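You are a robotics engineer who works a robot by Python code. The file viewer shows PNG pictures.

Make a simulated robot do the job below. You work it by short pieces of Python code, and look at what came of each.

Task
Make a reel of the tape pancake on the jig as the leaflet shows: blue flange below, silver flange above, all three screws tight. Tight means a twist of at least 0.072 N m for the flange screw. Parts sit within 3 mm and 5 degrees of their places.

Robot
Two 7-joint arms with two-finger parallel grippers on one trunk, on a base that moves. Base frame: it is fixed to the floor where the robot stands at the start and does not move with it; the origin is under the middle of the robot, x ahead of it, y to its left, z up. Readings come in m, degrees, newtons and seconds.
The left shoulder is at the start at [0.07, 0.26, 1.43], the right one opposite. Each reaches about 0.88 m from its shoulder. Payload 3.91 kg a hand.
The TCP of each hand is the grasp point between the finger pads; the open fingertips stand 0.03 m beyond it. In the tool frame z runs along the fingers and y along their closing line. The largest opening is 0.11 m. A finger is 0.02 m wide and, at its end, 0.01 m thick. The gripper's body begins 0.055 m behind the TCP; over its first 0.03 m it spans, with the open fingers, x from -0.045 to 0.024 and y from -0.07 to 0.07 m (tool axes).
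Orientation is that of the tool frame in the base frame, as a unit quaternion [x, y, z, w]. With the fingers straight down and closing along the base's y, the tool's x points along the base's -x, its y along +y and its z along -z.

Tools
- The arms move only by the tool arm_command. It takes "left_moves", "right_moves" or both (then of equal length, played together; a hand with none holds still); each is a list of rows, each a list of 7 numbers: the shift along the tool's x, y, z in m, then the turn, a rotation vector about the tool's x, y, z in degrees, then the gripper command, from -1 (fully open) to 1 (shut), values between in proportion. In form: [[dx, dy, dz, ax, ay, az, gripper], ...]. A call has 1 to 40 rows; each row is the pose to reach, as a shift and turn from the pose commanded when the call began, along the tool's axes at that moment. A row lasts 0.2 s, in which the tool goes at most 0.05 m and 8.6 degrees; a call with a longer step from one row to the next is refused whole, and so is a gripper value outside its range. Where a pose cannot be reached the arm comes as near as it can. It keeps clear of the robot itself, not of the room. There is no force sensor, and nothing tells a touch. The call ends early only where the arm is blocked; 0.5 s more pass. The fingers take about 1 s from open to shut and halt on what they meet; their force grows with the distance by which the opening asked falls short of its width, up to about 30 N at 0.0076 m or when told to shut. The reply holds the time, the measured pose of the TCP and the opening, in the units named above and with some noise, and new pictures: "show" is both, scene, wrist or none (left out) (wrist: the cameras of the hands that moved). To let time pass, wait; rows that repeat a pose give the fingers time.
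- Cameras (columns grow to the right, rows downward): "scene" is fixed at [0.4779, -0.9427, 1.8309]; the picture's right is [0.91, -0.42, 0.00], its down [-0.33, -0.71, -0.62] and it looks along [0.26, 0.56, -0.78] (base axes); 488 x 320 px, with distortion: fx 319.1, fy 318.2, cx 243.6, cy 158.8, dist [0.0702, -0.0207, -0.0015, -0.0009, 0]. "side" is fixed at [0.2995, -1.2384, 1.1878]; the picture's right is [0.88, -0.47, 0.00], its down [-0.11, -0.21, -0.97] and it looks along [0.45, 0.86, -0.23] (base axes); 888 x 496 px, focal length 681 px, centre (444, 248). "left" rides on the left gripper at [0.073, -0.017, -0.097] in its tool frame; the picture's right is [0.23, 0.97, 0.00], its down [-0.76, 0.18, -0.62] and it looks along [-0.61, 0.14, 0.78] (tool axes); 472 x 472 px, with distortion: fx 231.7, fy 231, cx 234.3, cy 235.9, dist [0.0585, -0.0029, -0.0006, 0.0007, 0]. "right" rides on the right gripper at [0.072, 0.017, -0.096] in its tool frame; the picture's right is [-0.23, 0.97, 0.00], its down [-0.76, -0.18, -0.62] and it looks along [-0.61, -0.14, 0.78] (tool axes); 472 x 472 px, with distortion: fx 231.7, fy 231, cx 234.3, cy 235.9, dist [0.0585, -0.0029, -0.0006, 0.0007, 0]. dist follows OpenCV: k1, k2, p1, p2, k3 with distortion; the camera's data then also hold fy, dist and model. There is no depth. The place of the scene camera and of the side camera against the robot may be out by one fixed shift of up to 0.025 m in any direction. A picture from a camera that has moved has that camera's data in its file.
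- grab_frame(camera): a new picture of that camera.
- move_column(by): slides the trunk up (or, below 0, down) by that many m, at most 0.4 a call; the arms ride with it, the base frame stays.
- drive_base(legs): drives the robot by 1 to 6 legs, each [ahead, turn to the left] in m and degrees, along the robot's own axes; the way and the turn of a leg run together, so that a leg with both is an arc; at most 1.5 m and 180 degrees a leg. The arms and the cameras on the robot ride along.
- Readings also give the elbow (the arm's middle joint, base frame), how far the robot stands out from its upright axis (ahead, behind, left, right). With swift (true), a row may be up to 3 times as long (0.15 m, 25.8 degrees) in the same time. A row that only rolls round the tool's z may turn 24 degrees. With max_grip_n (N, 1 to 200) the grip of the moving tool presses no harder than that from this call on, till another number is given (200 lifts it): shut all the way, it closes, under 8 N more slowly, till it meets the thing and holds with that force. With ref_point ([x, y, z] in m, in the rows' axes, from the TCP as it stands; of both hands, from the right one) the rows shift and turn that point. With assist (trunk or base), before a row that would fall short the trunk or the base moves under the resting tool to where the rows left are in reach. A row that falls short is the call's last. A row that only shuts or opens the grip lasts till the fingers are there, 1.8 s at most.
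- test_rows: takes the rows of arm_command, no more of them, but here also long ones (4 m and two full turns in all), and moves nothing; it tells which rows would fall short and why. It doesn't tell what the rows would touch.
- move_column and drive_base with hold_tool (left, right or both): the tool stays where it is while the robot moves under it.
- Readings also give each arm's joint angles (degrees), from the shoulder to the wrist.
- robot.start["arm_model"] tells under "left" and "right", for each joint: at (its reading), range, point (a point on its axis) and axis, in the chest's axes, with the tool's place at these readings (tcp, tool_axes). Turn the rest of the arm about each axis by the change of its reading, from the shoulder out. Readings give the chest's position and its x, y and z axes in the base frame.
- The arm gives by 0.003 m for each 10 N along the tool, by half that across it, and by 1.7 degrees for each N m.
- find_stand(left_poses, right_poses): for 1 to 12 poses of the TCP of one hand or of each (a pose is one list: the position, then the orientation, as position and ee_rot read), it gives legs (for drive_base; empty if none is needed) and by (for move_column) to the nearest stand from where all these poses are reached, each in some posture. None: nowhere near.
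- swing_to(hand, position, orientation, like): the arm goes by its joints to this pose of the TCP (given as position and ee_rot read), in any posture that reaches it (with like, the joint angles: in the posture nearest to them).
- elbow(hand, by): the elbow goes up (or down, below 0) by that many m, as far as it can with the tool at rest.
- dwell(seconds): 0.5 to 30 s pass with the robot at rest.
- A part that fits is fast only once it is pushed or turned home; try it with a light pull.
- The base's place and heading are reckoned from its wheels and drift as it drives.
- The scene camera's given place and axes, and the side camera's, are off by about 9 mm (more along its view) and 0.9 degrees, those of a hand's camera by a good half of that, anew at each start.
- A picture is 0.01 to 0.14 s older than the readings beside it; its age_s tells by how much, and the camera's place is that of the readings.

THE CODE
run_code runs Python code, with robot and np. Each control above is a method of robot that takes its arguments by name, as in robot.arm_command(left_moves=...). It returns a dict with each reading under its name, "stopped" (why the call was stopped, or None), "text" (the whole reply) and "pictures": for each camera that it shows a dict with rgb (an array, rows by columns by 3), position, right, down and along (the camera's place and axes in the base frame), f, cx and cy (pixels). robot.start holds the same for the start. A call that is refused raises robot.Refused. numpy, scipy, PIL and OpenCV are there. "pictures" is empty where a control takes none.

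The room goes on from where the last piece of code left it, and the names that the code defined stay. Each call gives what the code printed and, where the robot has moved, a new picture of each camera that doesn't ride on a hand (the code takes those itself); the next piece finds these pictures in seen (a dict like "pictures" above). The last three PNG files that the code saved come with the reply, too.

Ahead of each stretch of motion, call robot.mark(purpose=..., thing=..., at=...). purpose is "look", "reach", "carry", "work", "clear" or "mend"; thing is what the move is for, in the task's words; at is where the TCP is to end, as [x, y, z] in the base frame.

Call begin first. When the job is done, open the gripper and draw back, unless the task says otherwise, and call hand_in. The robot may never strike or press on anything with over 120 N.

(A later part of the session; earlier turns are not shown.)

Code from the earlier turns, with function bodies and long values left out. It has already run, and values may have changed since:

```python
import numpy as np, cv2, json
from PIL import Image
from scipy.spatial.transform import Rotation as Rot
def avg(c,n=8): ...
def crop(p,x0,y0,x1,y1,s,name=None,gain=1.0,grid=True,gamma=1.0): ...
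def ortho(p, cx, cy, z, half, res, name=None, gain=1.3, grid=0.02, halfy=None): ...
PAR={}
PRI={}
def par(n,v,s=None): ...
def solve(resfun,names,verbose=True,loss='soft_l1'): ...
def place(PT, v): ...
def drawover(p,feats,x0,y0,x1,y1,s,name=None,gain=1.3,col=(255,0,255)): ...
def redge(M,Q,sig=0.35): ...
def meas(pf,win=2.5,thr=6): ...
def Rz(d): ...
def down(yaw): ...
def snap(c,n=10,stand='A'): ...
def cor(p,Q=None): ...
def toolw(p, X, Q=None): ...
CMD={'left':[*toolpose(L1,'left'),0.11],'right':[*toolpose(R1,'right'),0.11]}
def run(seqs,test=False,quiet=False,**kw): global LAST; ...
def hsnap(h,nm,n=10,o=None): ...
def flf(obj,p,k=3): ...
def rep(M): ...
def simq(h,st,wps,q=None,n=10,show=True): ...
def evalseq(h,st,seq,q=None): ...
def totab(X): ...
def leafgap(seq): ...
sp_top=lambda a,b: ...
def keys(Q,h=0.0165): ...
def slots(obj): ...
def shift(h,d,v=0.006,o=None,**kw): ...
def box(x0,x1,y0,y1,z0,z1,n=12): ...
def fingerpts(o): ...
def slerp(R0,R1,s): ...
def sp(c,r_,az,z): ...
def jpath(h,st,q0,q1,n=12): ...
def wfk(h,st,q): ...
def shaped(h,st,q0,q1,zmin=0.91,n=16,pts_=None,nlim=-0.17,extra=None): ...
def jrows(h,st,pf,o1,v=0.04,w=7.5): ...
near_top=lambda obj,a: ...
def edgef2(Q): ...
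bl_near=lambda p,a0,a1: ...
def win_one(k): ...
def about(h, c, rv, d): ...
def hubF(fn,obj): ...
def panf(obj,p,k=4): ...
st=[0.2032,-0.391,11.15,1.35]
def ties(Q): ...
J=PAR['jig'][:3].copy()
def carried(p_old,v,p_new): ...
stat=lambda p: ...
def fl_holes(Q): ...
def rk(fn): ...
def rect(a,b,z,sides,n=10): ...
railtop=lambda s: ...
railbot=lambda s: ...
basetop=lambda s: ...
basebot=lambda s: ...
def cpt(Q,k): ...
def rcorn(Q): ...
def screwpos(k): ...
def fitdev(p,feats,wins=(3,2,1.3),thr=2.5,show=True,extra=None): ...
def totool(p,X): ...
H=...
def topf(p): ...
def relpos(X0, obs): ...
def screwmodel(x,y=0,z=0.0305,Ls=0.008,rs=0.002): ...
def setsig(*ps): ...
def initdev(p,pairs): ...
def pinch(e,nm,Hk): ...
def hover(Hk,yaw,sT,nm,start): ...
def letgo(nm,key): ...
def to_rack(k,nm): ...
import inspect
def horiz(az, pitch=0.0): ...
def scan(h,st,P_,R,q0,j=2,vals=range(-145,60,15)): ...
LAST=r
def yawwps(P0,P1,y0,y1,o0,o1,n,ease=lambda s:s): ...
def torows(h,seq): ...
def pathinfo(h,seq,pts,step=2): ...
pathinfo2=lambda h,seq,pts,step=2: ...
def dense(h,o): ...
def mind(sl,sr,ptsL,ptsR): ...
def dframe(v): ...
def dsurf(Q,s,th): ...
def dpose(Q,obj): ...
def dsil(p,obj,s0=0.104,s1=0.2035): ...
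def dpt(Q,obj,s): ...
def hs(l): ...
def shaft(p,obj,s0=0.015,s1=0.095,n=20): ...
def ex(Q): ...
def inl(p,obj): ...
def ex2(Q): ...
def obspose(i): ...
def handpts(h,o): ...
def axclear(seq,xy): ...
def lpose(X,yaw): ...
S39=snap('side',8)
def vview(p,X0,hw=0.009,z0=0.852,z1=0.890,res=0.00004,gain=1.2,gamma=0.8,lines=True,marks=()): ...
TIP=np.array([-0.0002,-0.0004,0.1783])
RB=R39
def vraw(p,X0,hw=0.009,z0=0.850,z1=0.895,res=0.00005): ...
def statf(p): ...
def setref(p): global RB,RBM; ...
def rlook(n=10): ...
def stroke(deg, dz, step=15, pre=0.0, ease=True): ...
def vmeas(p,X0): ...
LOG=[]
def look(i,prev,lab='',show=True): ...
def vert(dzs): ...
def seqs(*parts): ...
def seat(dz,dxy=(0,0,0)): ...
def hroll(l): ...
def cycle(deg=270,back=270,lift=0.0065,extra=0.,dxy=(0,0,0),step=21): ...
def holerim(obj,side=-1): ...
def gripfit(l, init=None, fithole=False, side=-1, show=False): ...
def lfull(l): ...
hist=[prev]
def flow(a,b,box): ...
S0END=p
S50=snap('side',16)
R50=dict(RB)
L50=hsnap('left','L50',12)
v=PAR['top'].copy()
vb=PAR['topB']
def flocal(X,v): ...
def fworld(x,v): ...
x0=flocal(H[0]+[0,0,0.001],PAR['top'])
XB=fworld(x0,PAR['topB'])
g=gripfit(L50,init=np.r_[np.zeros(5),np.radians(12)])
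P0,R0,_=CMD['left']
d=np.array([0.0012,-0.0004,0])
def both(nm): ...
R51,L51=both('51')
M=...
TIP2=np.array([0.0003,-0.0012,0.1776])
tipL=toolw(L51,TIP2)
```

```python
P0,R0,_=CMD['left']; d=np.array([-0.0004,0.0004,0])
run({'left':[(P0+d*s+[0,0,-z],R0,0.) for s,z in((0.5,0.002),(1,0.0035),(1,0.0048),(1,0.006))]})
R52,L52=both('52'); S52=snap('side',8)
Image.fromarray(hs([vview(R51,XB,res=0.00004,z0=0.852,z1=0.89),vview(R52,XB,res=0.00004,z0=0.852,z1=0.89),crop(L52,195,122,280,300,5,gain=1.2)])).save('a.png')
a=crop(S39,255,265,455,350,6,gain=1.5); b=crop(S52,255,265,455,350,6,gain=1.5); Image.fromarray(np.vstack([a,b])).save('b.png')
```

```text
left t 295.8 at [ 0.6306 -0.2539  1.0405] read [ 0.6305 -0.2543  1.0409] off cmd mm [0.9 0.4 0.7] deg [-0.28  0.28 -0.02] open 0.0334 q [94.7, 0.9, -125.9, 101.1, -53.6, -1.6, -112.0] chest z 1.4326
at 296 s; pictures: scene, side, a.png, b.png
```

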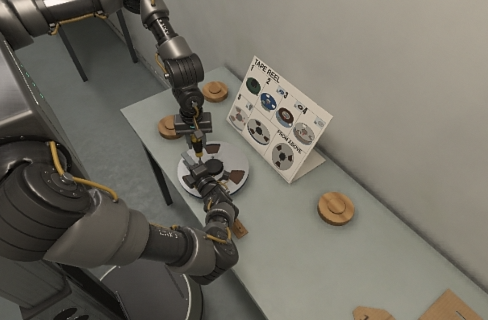

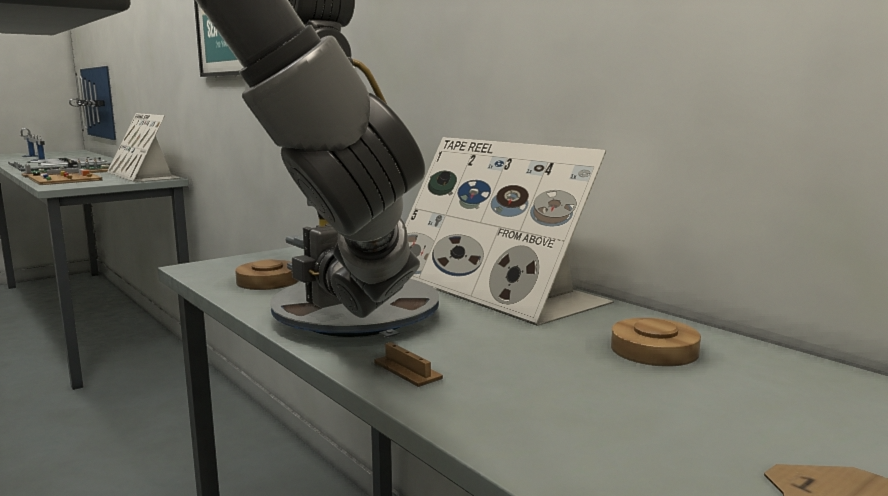

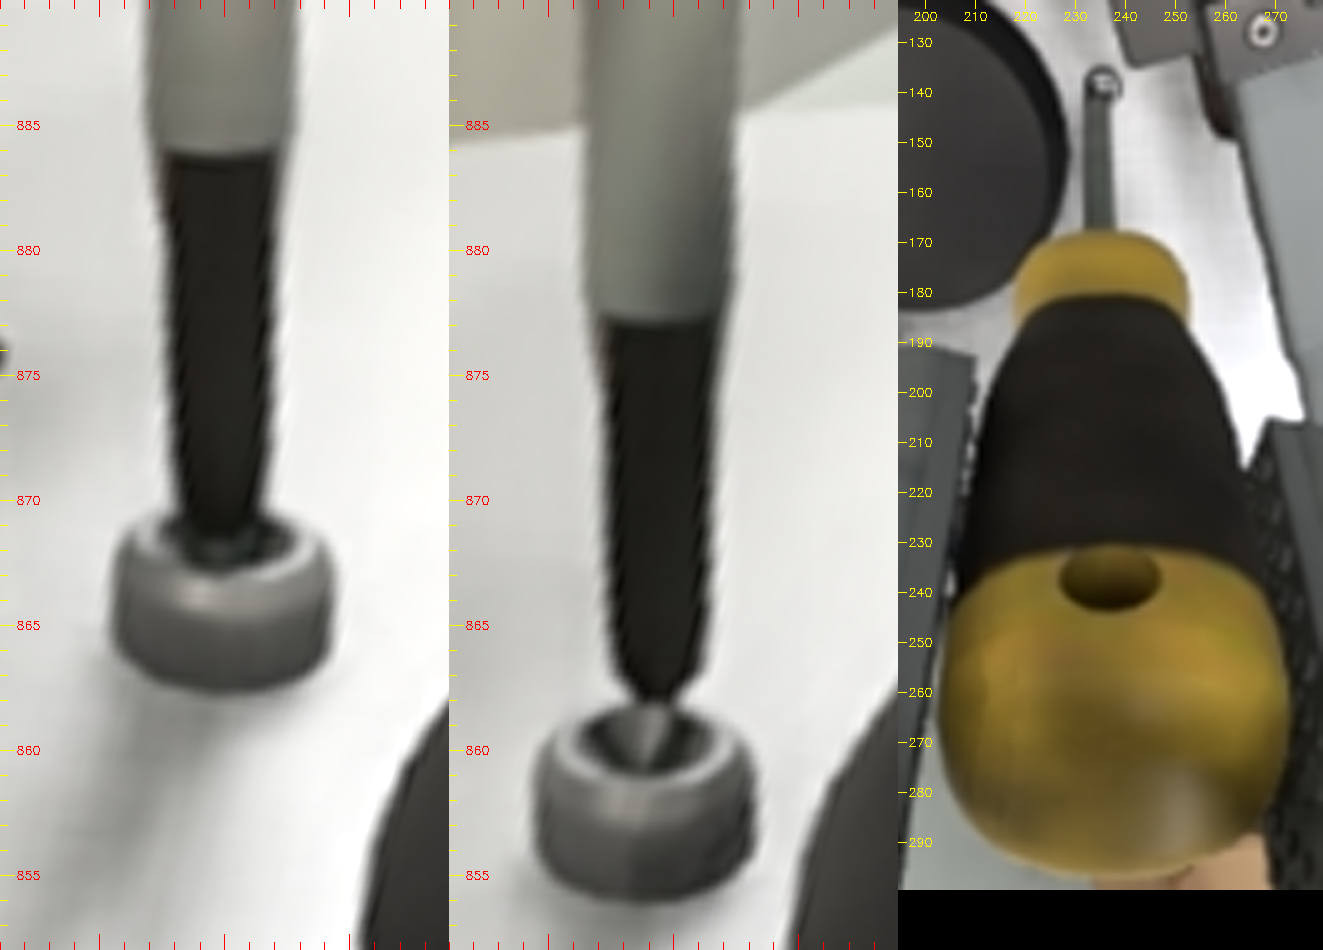

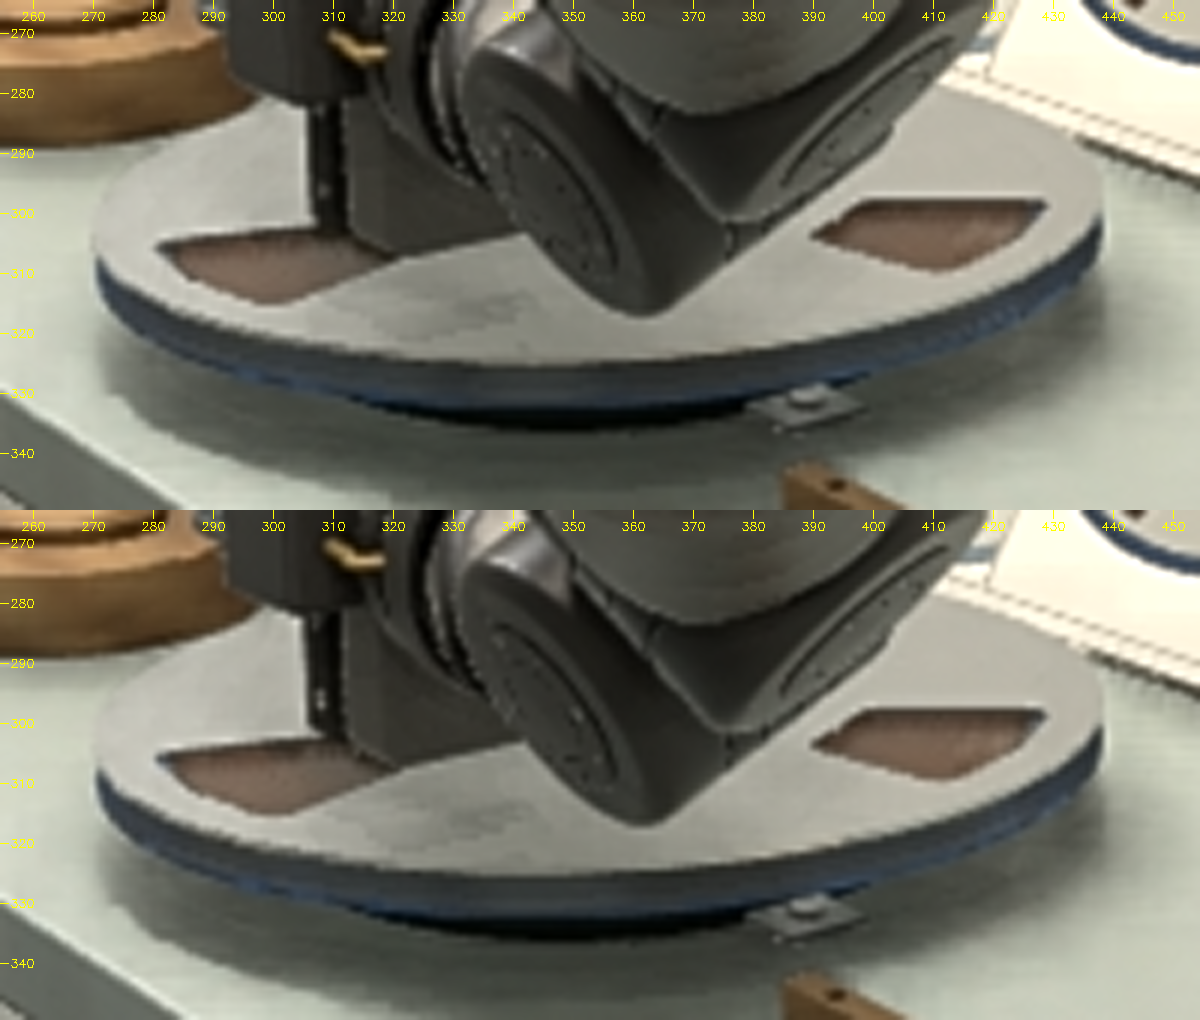

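```python
par('topC',PAR['top'],[.001,.001,.003,.01,.03,.03])
for w in (3,2,1.3):
    M=meas([(R52,flf('topC',R52,2)+[sp_top(0,360)]),(L52,flf('topC',L52,2)+[sp_top(0,360)]),(S52,flf('topC',S52,2))],w,4)
    solve(lambda Q:redge(M,Q,0.5),['topC','d_R52','d_L52'],verbose=False,loss='cauchy')
print('reel now - before',np.round((PAR['topC']-PAR['top'])*[1e3,1e3,1e3,57.3,57.3,57.3],2))
Image.fromarray(hs([ortho(cor(L52),H[i][0],H[i][1],0.862,0.012,0.00005,None,1.1,0.005) for i in range(3)])).save('a.png')
TIP=TIP2.copy()
def transit(i,yaw1,ztip=0.8705,zc=0.882,n=12):
    P0,R0,_=CMD['left']; c0=P0+R0@TIP; y0=np.degrees(np.arctan2(-R0[1,0],-R0[0,0]))%360
    if y0>yaw1: y0-=360
    c1=np.r_[H[i][:2]+OFF[:2],ztip]; Q0,RR0,o=CMD['right']; Q1=obspose(i)
    sl=[];sr=[]
    for z in (c0[2]+0.55*(zc-c0[2]),zc-0.002): sl.append((np.r_[c0[:2],z]-R0@TIP,R0,0.)); sr.append((Q0,RR0,o))
    N=int(np.ceil((yaw1-y0)/8.3))
    return sl,sr,y0,c0,c1,Q0,Q1
OFF=np.array([0.0006,0.0005,0])
print(np.degrees(np.arctan2(-CMD['left'][1][1,0],-CMD['left'][1][0,0])), CMD['left'][0]+CMD['left'][1]@TIP, toolw(L52,TIP))
```

```text
reel now - before [ 0.33  0.47 -0.27  0.02  0.06 -0.15]
71.00000000000006 [ 0.6308 -0.255   0.8622] [ 0.6303 -0.2559  0.8622]
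at 296 s; pictures: a.png
```

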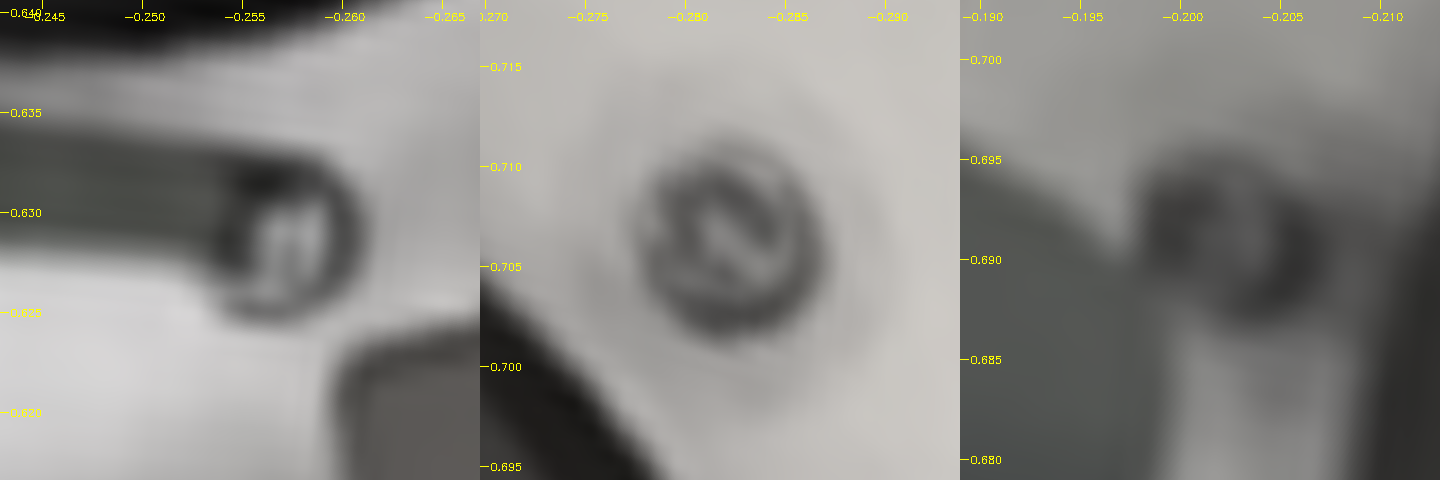

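```python
def transit(i,yaw1,ztip=0.8705,zc=0.882,step=20):
    P0,R0,_=CMD['left']; c0=P0+R0@TIP; y0=np.degrees(np.arctan2(-R0[1,0],-R0[0,0]))%360
    if y0>yaw1: y0-=360
    c1=np.r_[H[i][:2]+OFF[:2],ztip]; Q0,RR0,o=CMD['right']; Q1=obspose(i)
    N=max(14,int(np.ceil((yaw1-y0)/step))+1); w=np.r_[0.5,np.ones(N-2),0.5]; sy=np.cumsum(w)/w.sum()
    ss=lambda x:(lambda t:t*t*(3-2*t))(np.clip(x,0,1))
    sl=[];sr=[]
    for k in range(N):
        s=(k+1)/N; a=ss((s-0.15)/0.68); z=c0[2]+(zc-c0[2])*ss(s/0.25)+(ztip-zc)*ss((s-0.72)/0.28)
        R=down(y0+(yaw1-y0)*sy[k]); sl.append((np.r_[c0[:2]+(c1[:2]-c0[:2])*a,z]-R@TIP,R,0.)); sr.append((Q0+(Q1-Q0)*a,RR0,o))
    return sl,sr
sl,sr=transit(2,332.1)
for a,b in zip(sl,sr):
    c=a[0]+a[1]@TIP; W=handpts('right',b[2])@b[1].T+b[0]; print(np.round(totab(c),3),'r %.3f z %.4f'%(np.linalg.norm((c-J)[:2]),c[2]),'gap %.3f'%np.linalg.norm(W[:,:2]-c[:2],axis=1).min())
print(evalseq('right',st,sr)[:3],evalseq('left',st,sl)[:3]); r=run({'left':sl,'right':sr},test=True)
if 'short' not in r['text']:
    robot.mark(purpose='carry',thing='screwdriver',at=[float(x) for x in sl[-1][0]])
    try: run({'left':sl,'right':sr})
    except robot.Refused as e:
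        print('refused',e); sl,sr=transit(2,332.1,step=8.3); run({'left':sl,'right':sr})
    R53=hsnap('right','R53',16); L53=hsnap('left','L53',12); setsig(R53,L53)
    crop(R53,0,0,472,472,3,'a.png',gain=1.2)
```

```text
[-0.045 -0.   ] r 0.045 z 0.8657 gap 0.027
[-0.045 -0.   ] r 0.045 z 0.8731 gap 0.027
[-0.044  0.   ] r 0.044 z 0.8799 gap 0.027
[-0.04   0.003] r 0.040 z 0.8820 gap 0.027
[-0.033  0.007] r 0.034 z 0.8820 gap 0.027
[-0.024  0.013] r 0.027 z 0.8820 gap 0.027
[-0.014  0.019] r 0.023 z 0.8820 gap 0.027
[-0.004  0.025] r 0.025 z 0.8820 gap 0.026
[0.006 0.031] r 0.031 z 0.8820 gap 0.026
[0.014 0.036] r 0.039 z 0.8820 gap 0.026
[0.021 0.04 ] r 0.045 z 0.8819 gap 0.026
[0.024 0.042] r 0.048 z 0.8797 gap 0.026
[0.025 0.042] r 0.049 z 0.8758 gap 0.026
[0.025 0.042] r 0.049 z 0.8721 gap 0.026
[0.025 0.042] r 0.049 z 0.8705 gap 0.026
(np.float64(1.0137457096560476e-06), np.float64(24.21717764676455), array([0.1845, 0.1294])) (np.float64(2.576883211671184e-07), np.float64(2.3214772964459485), array([0.1747, 0.1657]))
15 rows: every row is in reach
refused row 1 steps farther than a row can; nothing moved
left t 302.8 at [ 0.692  -0.1981  1.0483] read [ 0.694  -0.1971  1.049 ] off cmd mm [-0.4  1.5  0.2] deg [-0.1   0.15 -0.03] open 0.0334 q [85.4, 10.9, -107.2, 87.3, -71.6, -3.5, 127.3] chest z 1.4298
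right t 302.8 at [ 0.6535 -0.187   0.9345] read [ 0.6522 -0.1867  0.9327] off cmd mm [0.7 0.9 1.5] deg [ 0.07  0.15 -0.02] open 0.0308 q [38.7, 1.5, -82.7, 38.3, -11.6, 52.5, -60.3] chest z 1.4298
at 303 s; pictures: scene, side, a.png
```

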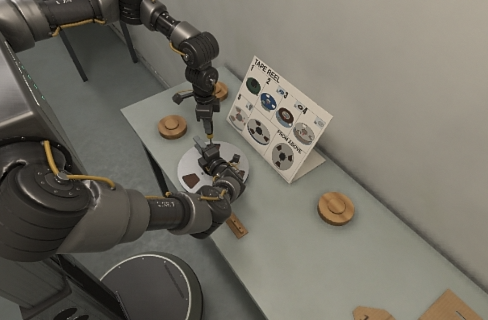

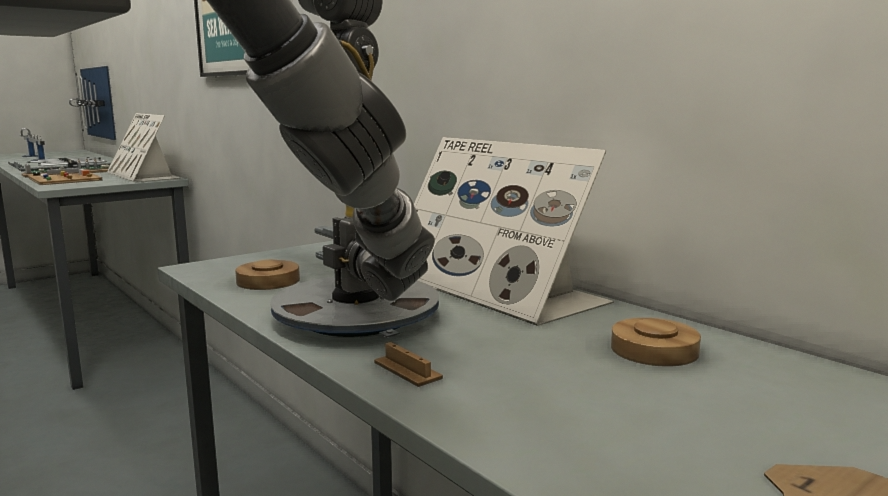

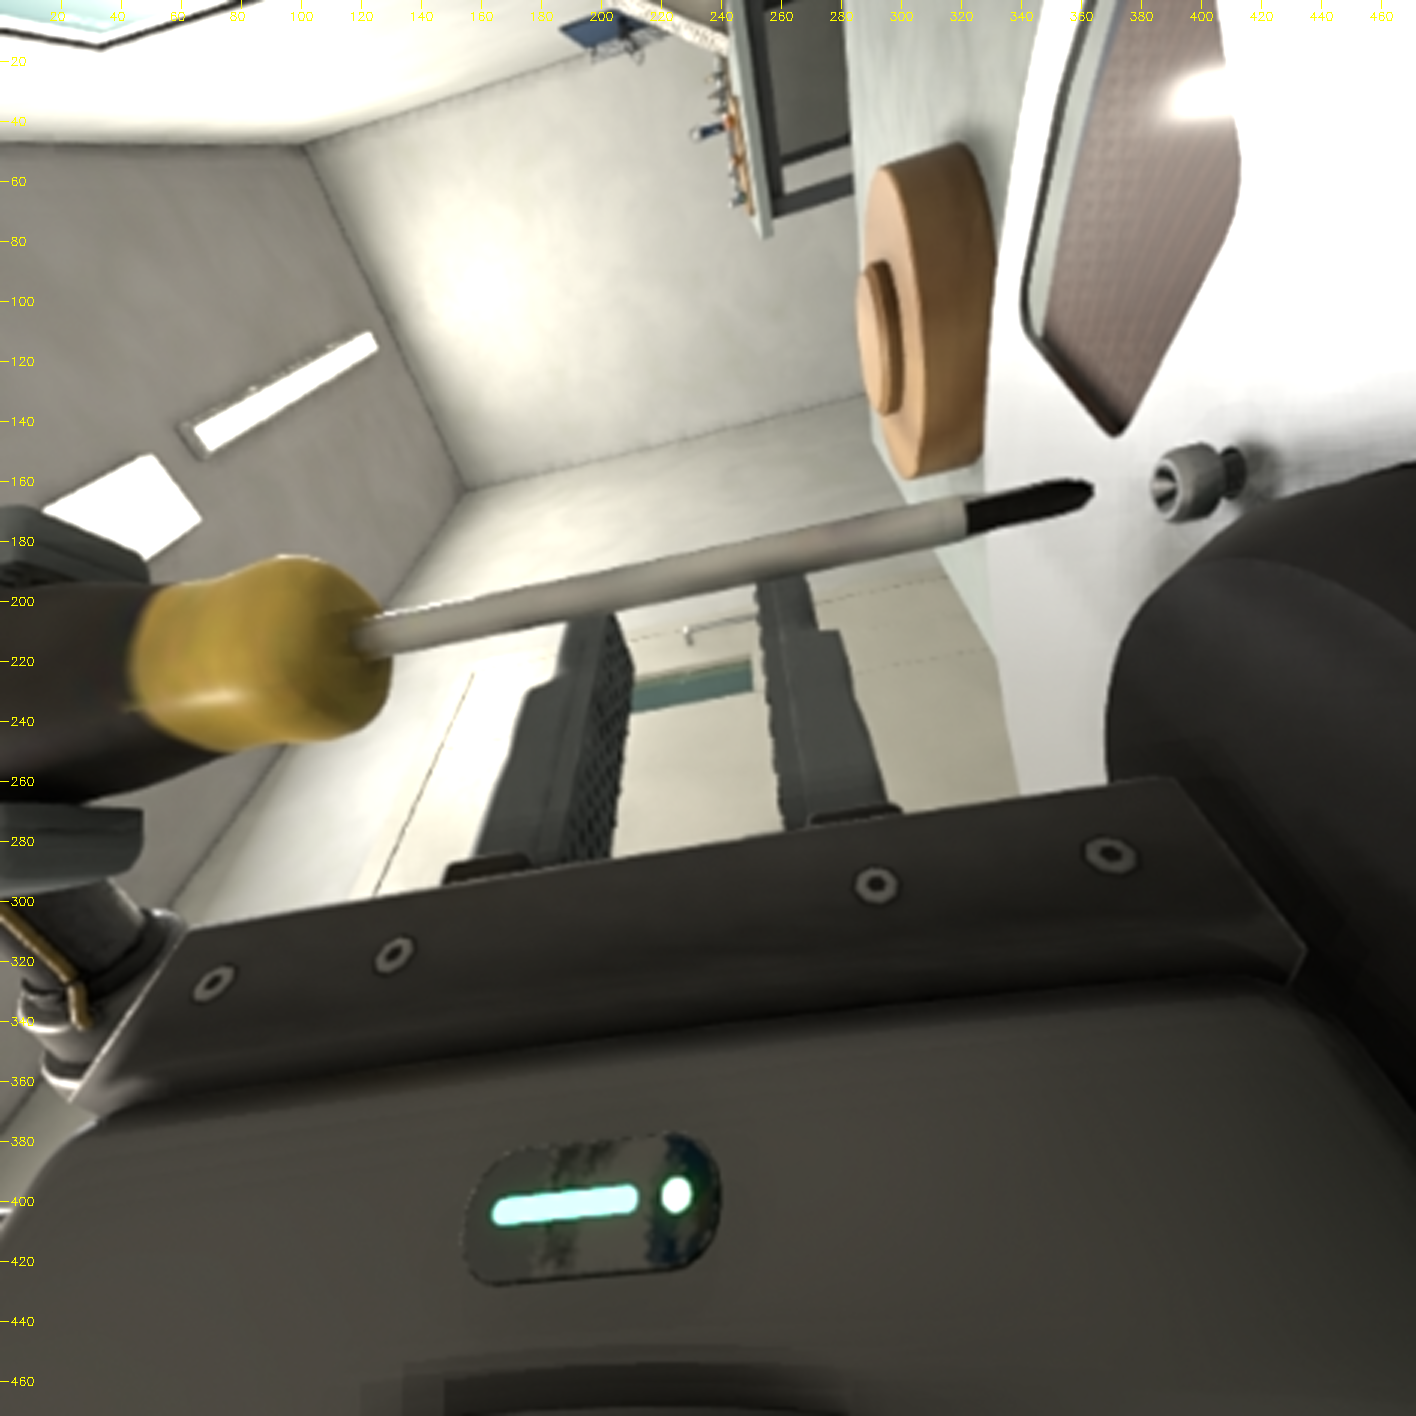

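```python
PAR['top']=PAR['top'].copy(); PAR['top'][:2]=(PAR['top'][:2]+PAR['topC'][:2])/2
fitdev(R53,topf(R53),wins=(5,3,2,1.3)); fitdev(L53,topf(L53))
H2n=fworld(flocal(H[2],PRI['topC']),PAR['top']); print(H2n)
g=gripfit(L53,init=np.r_[np.zeros(5),np.radians(12)]); print(g)
tipL=toolw(L53,TIP); print('tip by left',tipL,(tipL-H2n)*1e3, vmeas(R53,H2n))
Image.fromarray(hs([vview(R53,H2n,res=0.00004,z0=0.852,z1=0.892,marks=[tipL,H2n+[0,0,0.0072]]),ortho(cor(R53),H2n[0],H2n[1],0.8628,0.008,0.00003,None,1.3,0.005),crop(L53,220,122,250,162,20,gain=1.2)])).save('a.png')
drawover(R53,topf(R53),290,0,472,310,4,'b.png');
```

```text
R53 27 0.03 0.15; R53 11 0.16 0.45; R53 10 -0.28 0.39; R53 6 -0.06 0.53; 
dev [ 0.0006 -0.0022 -0.0012  0.0004  0.0011 -0.0001] TCP [ 0.6542 -0.1892  0.9334]
L53 75 0.01 0.08; L53 45 -0.10 0.55; L53 9 0.20 0.27; L53 19 -0.12 0.64; 
dev [ 0.0007 -0.      0.0007  0.0008  0.     -0.0023] TCP [ 0.6927 -0.1981  1.049 ]
[ 0.6911 -0.2007  0.8565]
{'roll': 12.7, 'slide': 0.78, 'tip': array([  0.4,  -1.2, 176. ]), 'g': array([0.0003, 0.0001, 0.0008, 0.0053, 0.0014, 0.2219])}
tip by left [ 0.6914 -0.1992  0.8715] [ 0.2897  1.5657 14.9978] {'u': 1.28, 'tipz': 871.78, 'rim': 861.91}
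at 303 s; pictures: a.png, b.png
```

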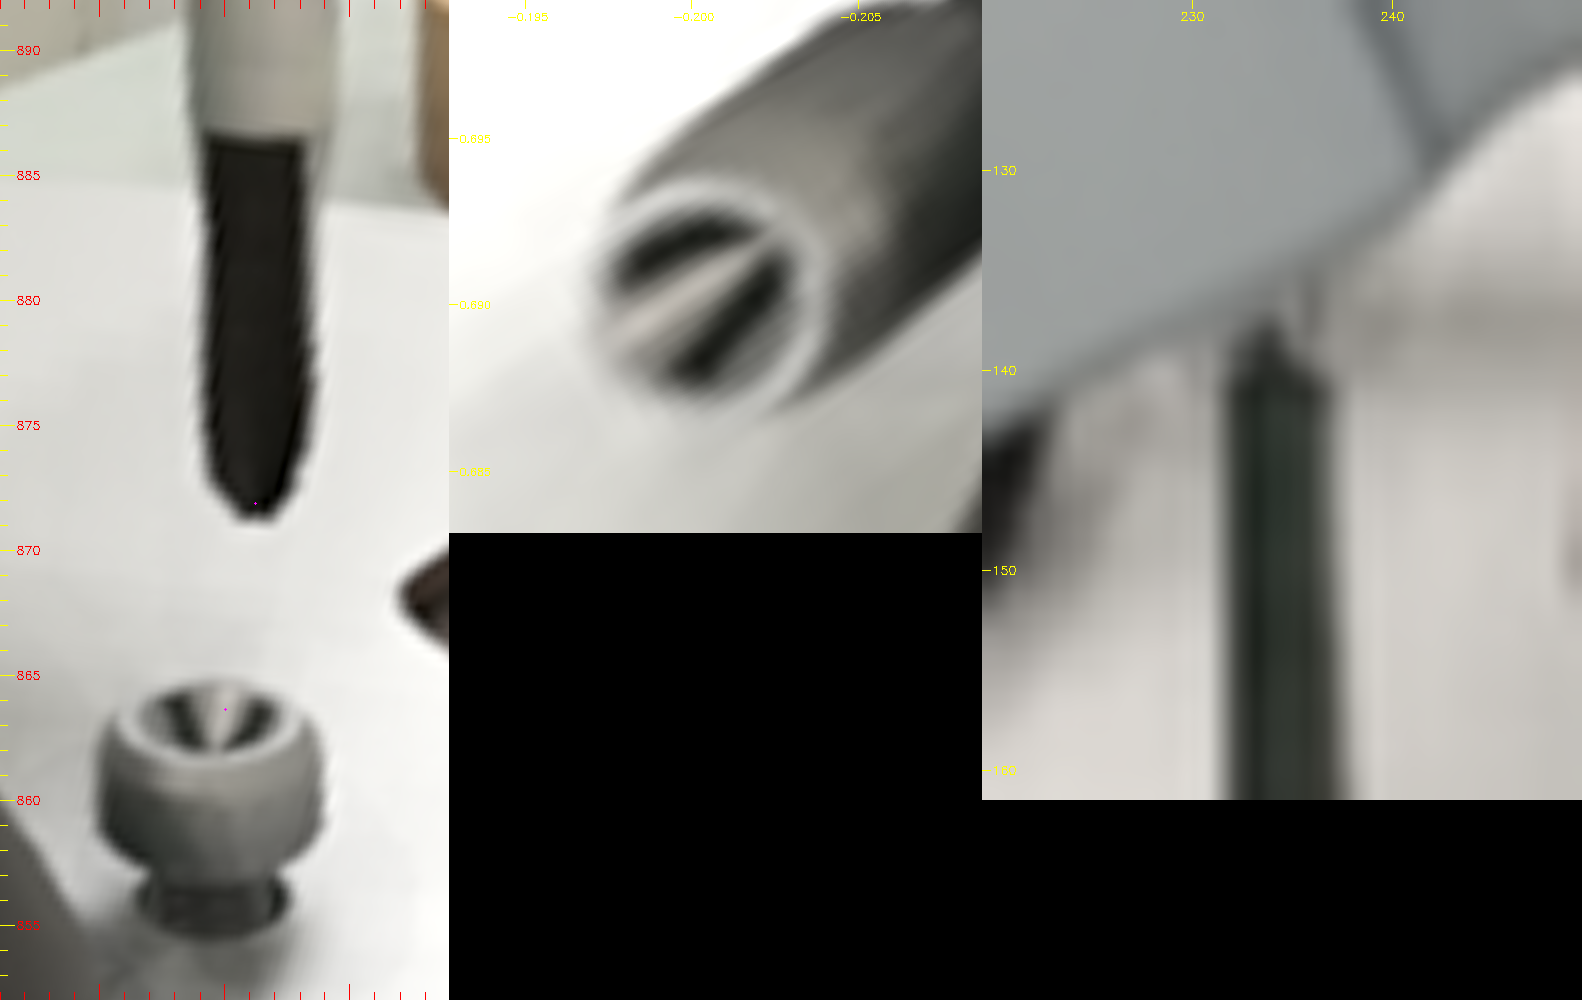

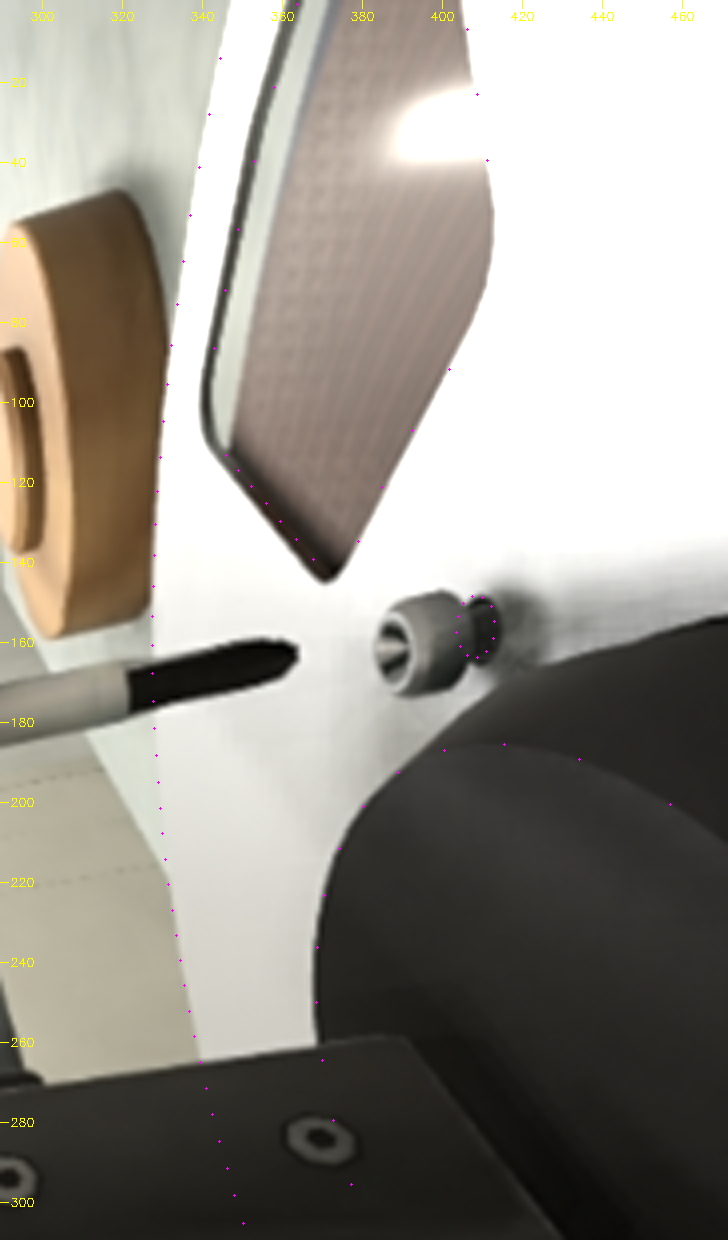

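```python
H[2]=np.array([0.6910,-0.2017,0.8565]); setref(R53)
robot.mark(purpose='work',thing='far screw',at=[0.691,-0.2017,1.038])
P0,R0,_=CMD['left']; d=np.array([-0.0005,-0.0025,0]); R1=R0@Rz(-2)
c=P0+R0@TIP
run({'left':[(c+d*s+[0,0,-z]-R1@TIP,R1,0.) for s,z in((0.6,0.002),(1,0.0052),(1,0.0074))]})
B1,l=look(2,[R53],'mouth'); print(lfull(l),'tip by left',(toolw(l,TIP)-H[2])*1e3)
```

```text
left t 304.0 at [ 0.6907 -0.2014  1.0417] read [ 0.6916 -0.2024  1.0414] off cmd mm [-1.2  0.6  1. ] deg [-0.34  0.14 -0.06] open 0.0334 q [84.3, 10.5, -107.1, 86.6, -71.3, -4.3, 129.0] chest z 1.4298
mouth {'u': -2.05, 'tipz': 863.09, 'rim': 862.24} cmd tip [  0.08  -1.26 863.1 ] q7 129.0
[-0.31  0.15 -0.14] tip by left [-0.8938 -1.9178  6.8925]
at 304 s; pictures: scene, side, a.png
```

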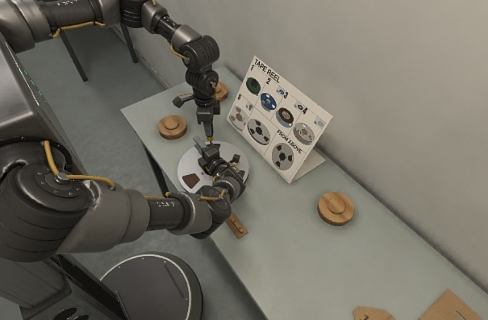

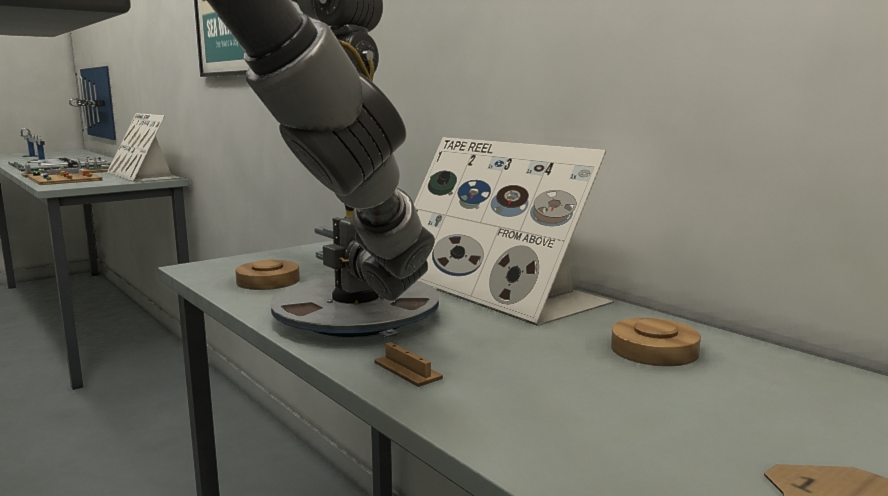

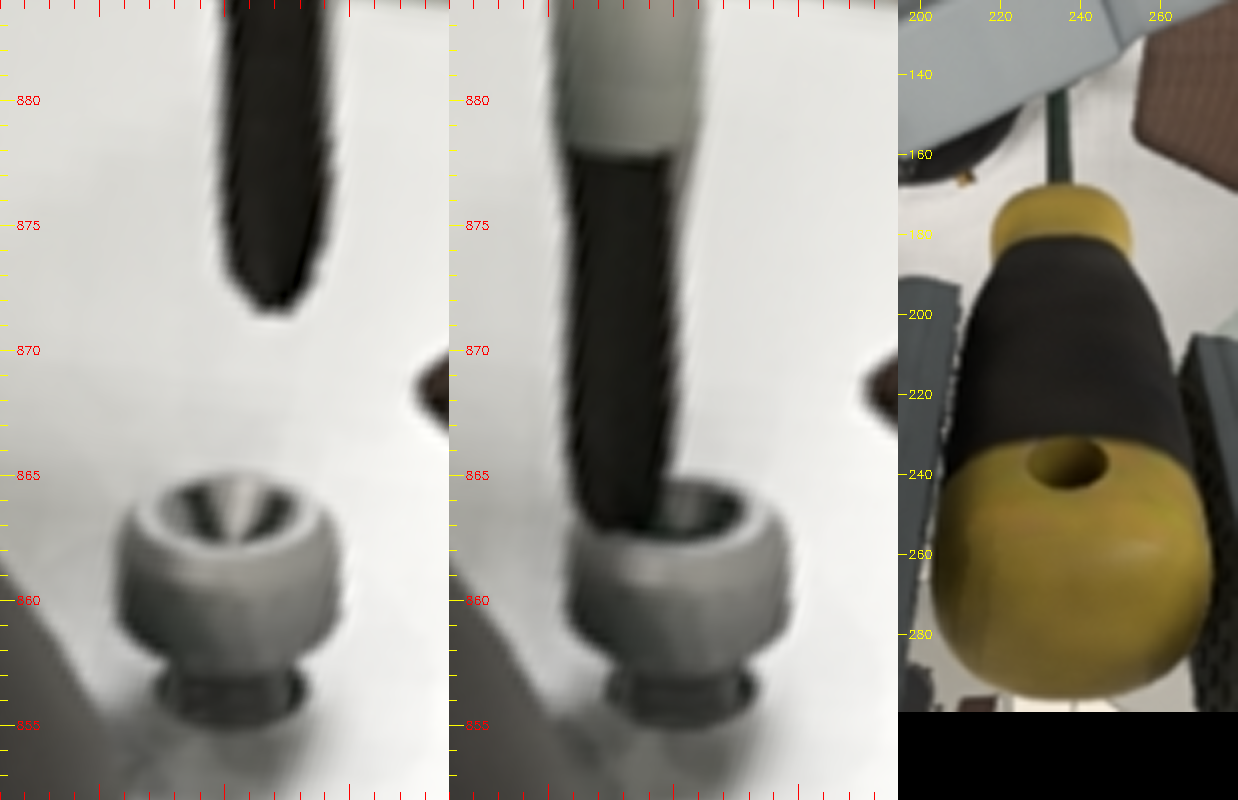

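```python
P0,R0,_=CMD['left']; d=np.array([0.0007,0.0014,0])
run({'left':[(P0+d*0.6,R0,0.),(P0+d+[0,0,-0.0003],R0,0.)]})
B2,l=look(2,[B1],'mouth2'); print(lfull(l),'tip by left',(toolw(l,TIP)-H[2])*1e3)
```

```text
left t 305.2 at [ 0.6921 -0.2007  1.0398] read [ 0.6929 -0.1996  1.0407] off cmd mm [-0.4 -0.1 -0.6] deg [-0.21  0.09 -0.13] open 0.0334 q [84.3, 10.6, -107.2, 86.3, -71.3, -4.3, 128.7] chest z 1.4298
mouth2 {'u': 0.38, 'tipz': 863.03, 'rim': 861.9} cmd tip [  0.78   0.14 862.8 ] q7 128.7
[-0.19  0.1  -0.17] tip by left [0.299  0.495  6.5836]
at 305 s; pictures: scene, side, a.png
```

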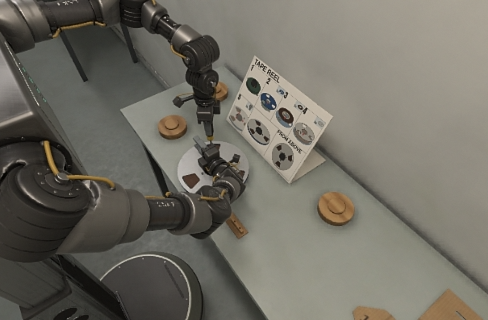

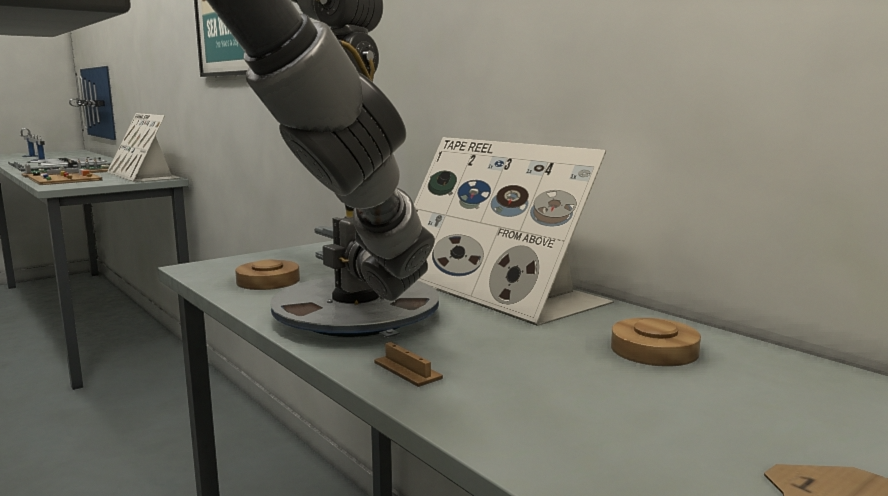

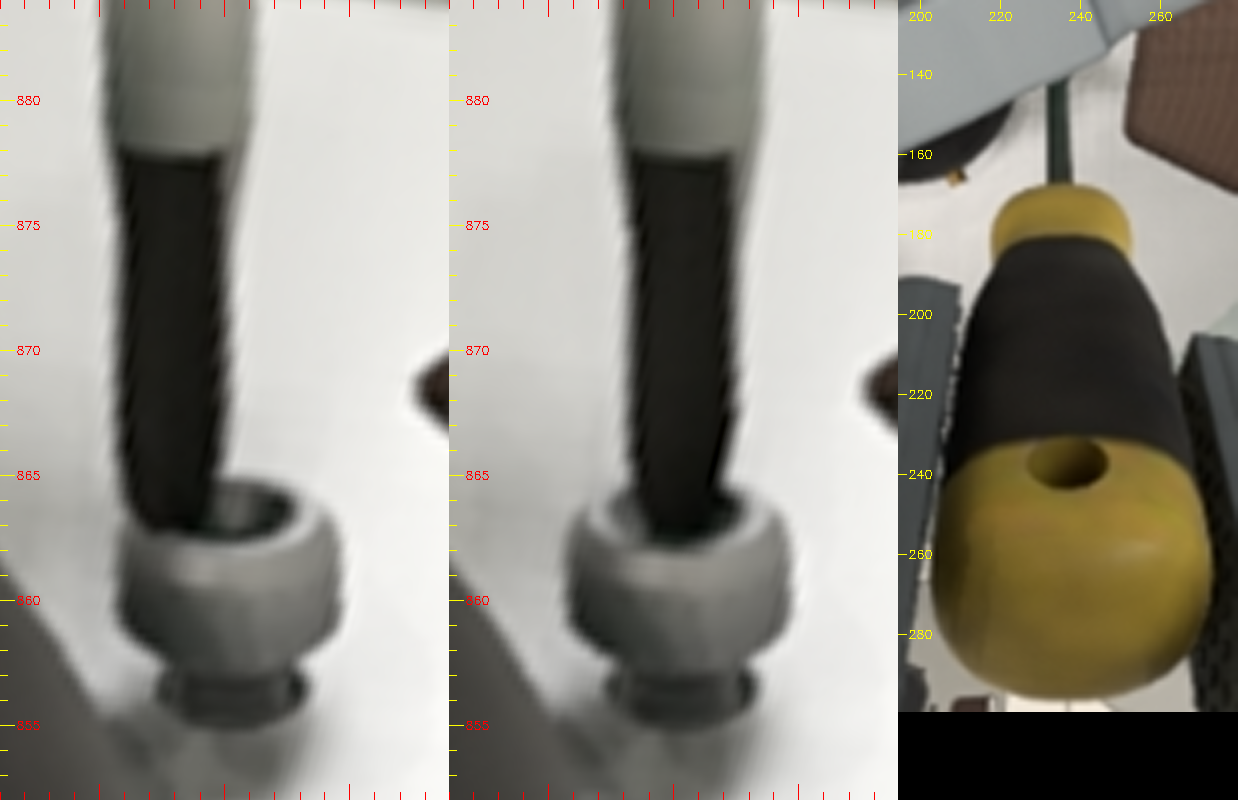

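```python
run({'left':vert([-0.002,-0.0036,-0.0046])},quiet=True)
B3,l=look(2,[B2],'0')
m=LOG[-1][4]
if m['rim']-m['tipz']>1.0:
    run({'left':stroke(270,0.0006,step=21)},quiet=True)
    B4,l=look(2,[B2,B3],'270'); print(gripfit(l,init=np.r_[np.zeros(5),np.radians(12)]),lfull(l),LAST['left_opening'])
```

```text
0 {'u': 0.12, 'tipz': 860.79, 'rim': 861.9} cmd tip [  0.78   0.14 858.2 ] q7 128.6
270 {'u': 0.04, 'tipz': 860.08, 'rim': 861.32} cmd tip [  0.78   0.14 857.6 ] q7 -133.7
{'roll': 12.1, 'slide': 1.1, 'tip': array([  0.8,  -1.4, 175.7]), 'g': array([0.0007, 0.    , 0.0011, 0.0057, 0.0017, 0.211 ])} [-0.19  0.66 -0.29] 0.0334
at 310 s; pictures: scene, side, a.png
```

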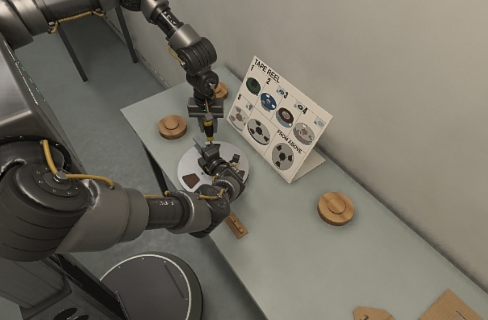

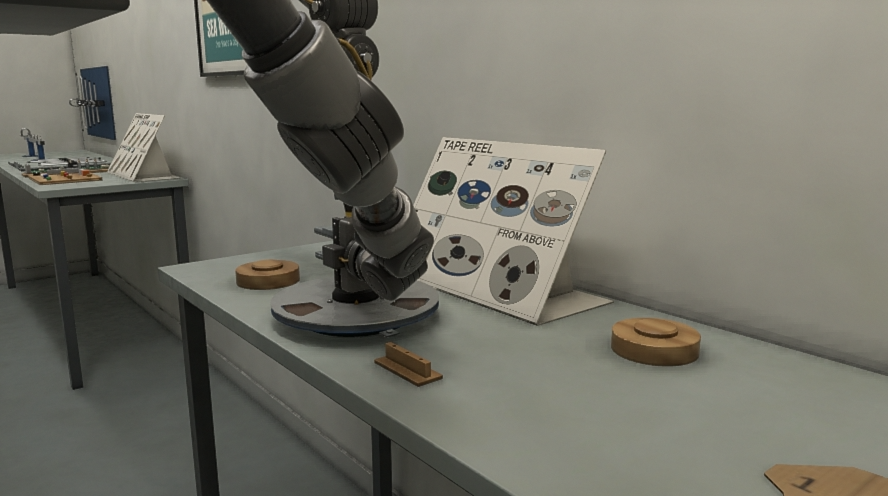

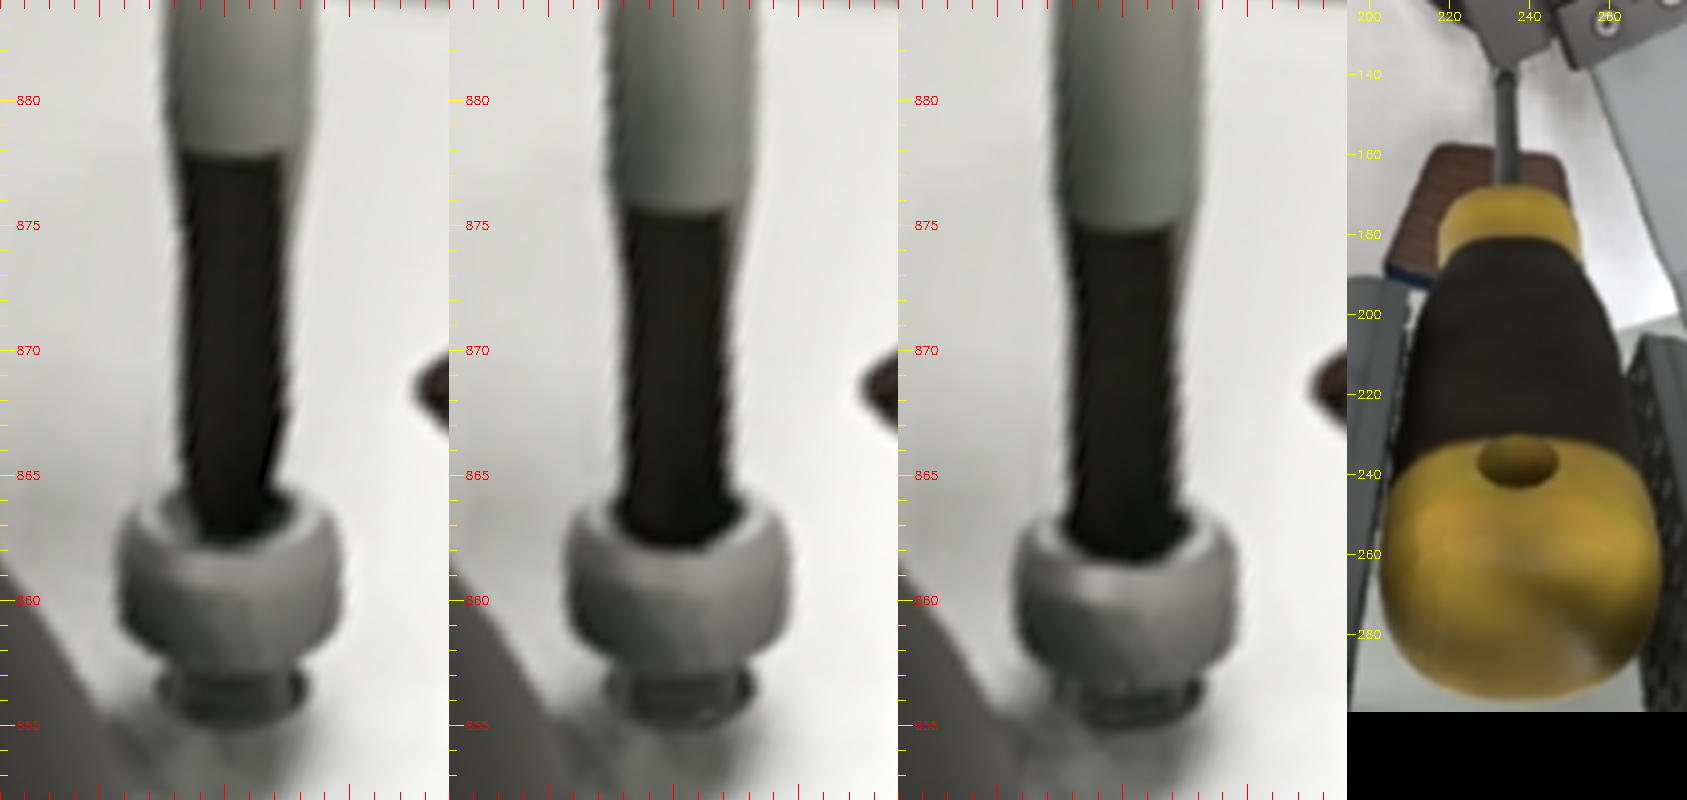

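```python
def rewind(back=270,lift=0.0062,down_=0.0024): return seqs(lambda:vert([lift*0.6,lift]),lambda:stroke(-back,0,step=23),lambda:vert([-down_]))
def drive(deg=270,down_=0.0038,dxy=(0,0,0),step=21): return seqs(lambda:seat(down_,dxy),lambda:stroke(deg,0.0008*deg/360,step=step))
GI=np.r_[np.zeros(5),np.radians(12)]
run({'left':rewind()},quiet=True)
p,l=look(2,[B4],'back'); lfull(l); e=(toolw(l,TIP)-H[2])*1e3; print('tip by left',e)
ok=abs(LOG[-1][4]['u']-0.1)<1.3 and np.hypot(*e[:2])<1.5
prev=B4; mprev=LOG[-2][4]; tot=270
if ok:
    for k in range(4):
        run({'left':drive() if k==0 else cycle(lift=0.0062,extra=0.0001)},quiet=True); tot+=270
        p,l=look(2,[B4,prev],str(tot)); g=gripfit(l,init=GI); print('   ',g['roll'],g['slide'],g['tip'],lfull(l)); m=LOG[-1][4]; prev=p
        if not 0.4<mprev['rim']-m['rim']<0.8: print('unexpected'); break
        mprev=m
```

```text
back {'u': 1.5, 'tipz': 862.5, 'rim': 861.27} cmd tip [  0.78   0.14 861.4 ] q7 128.5
tip by left [0.6358 1.0195 6.0947]
at 313 s; pictures: scene, side, a.png
```

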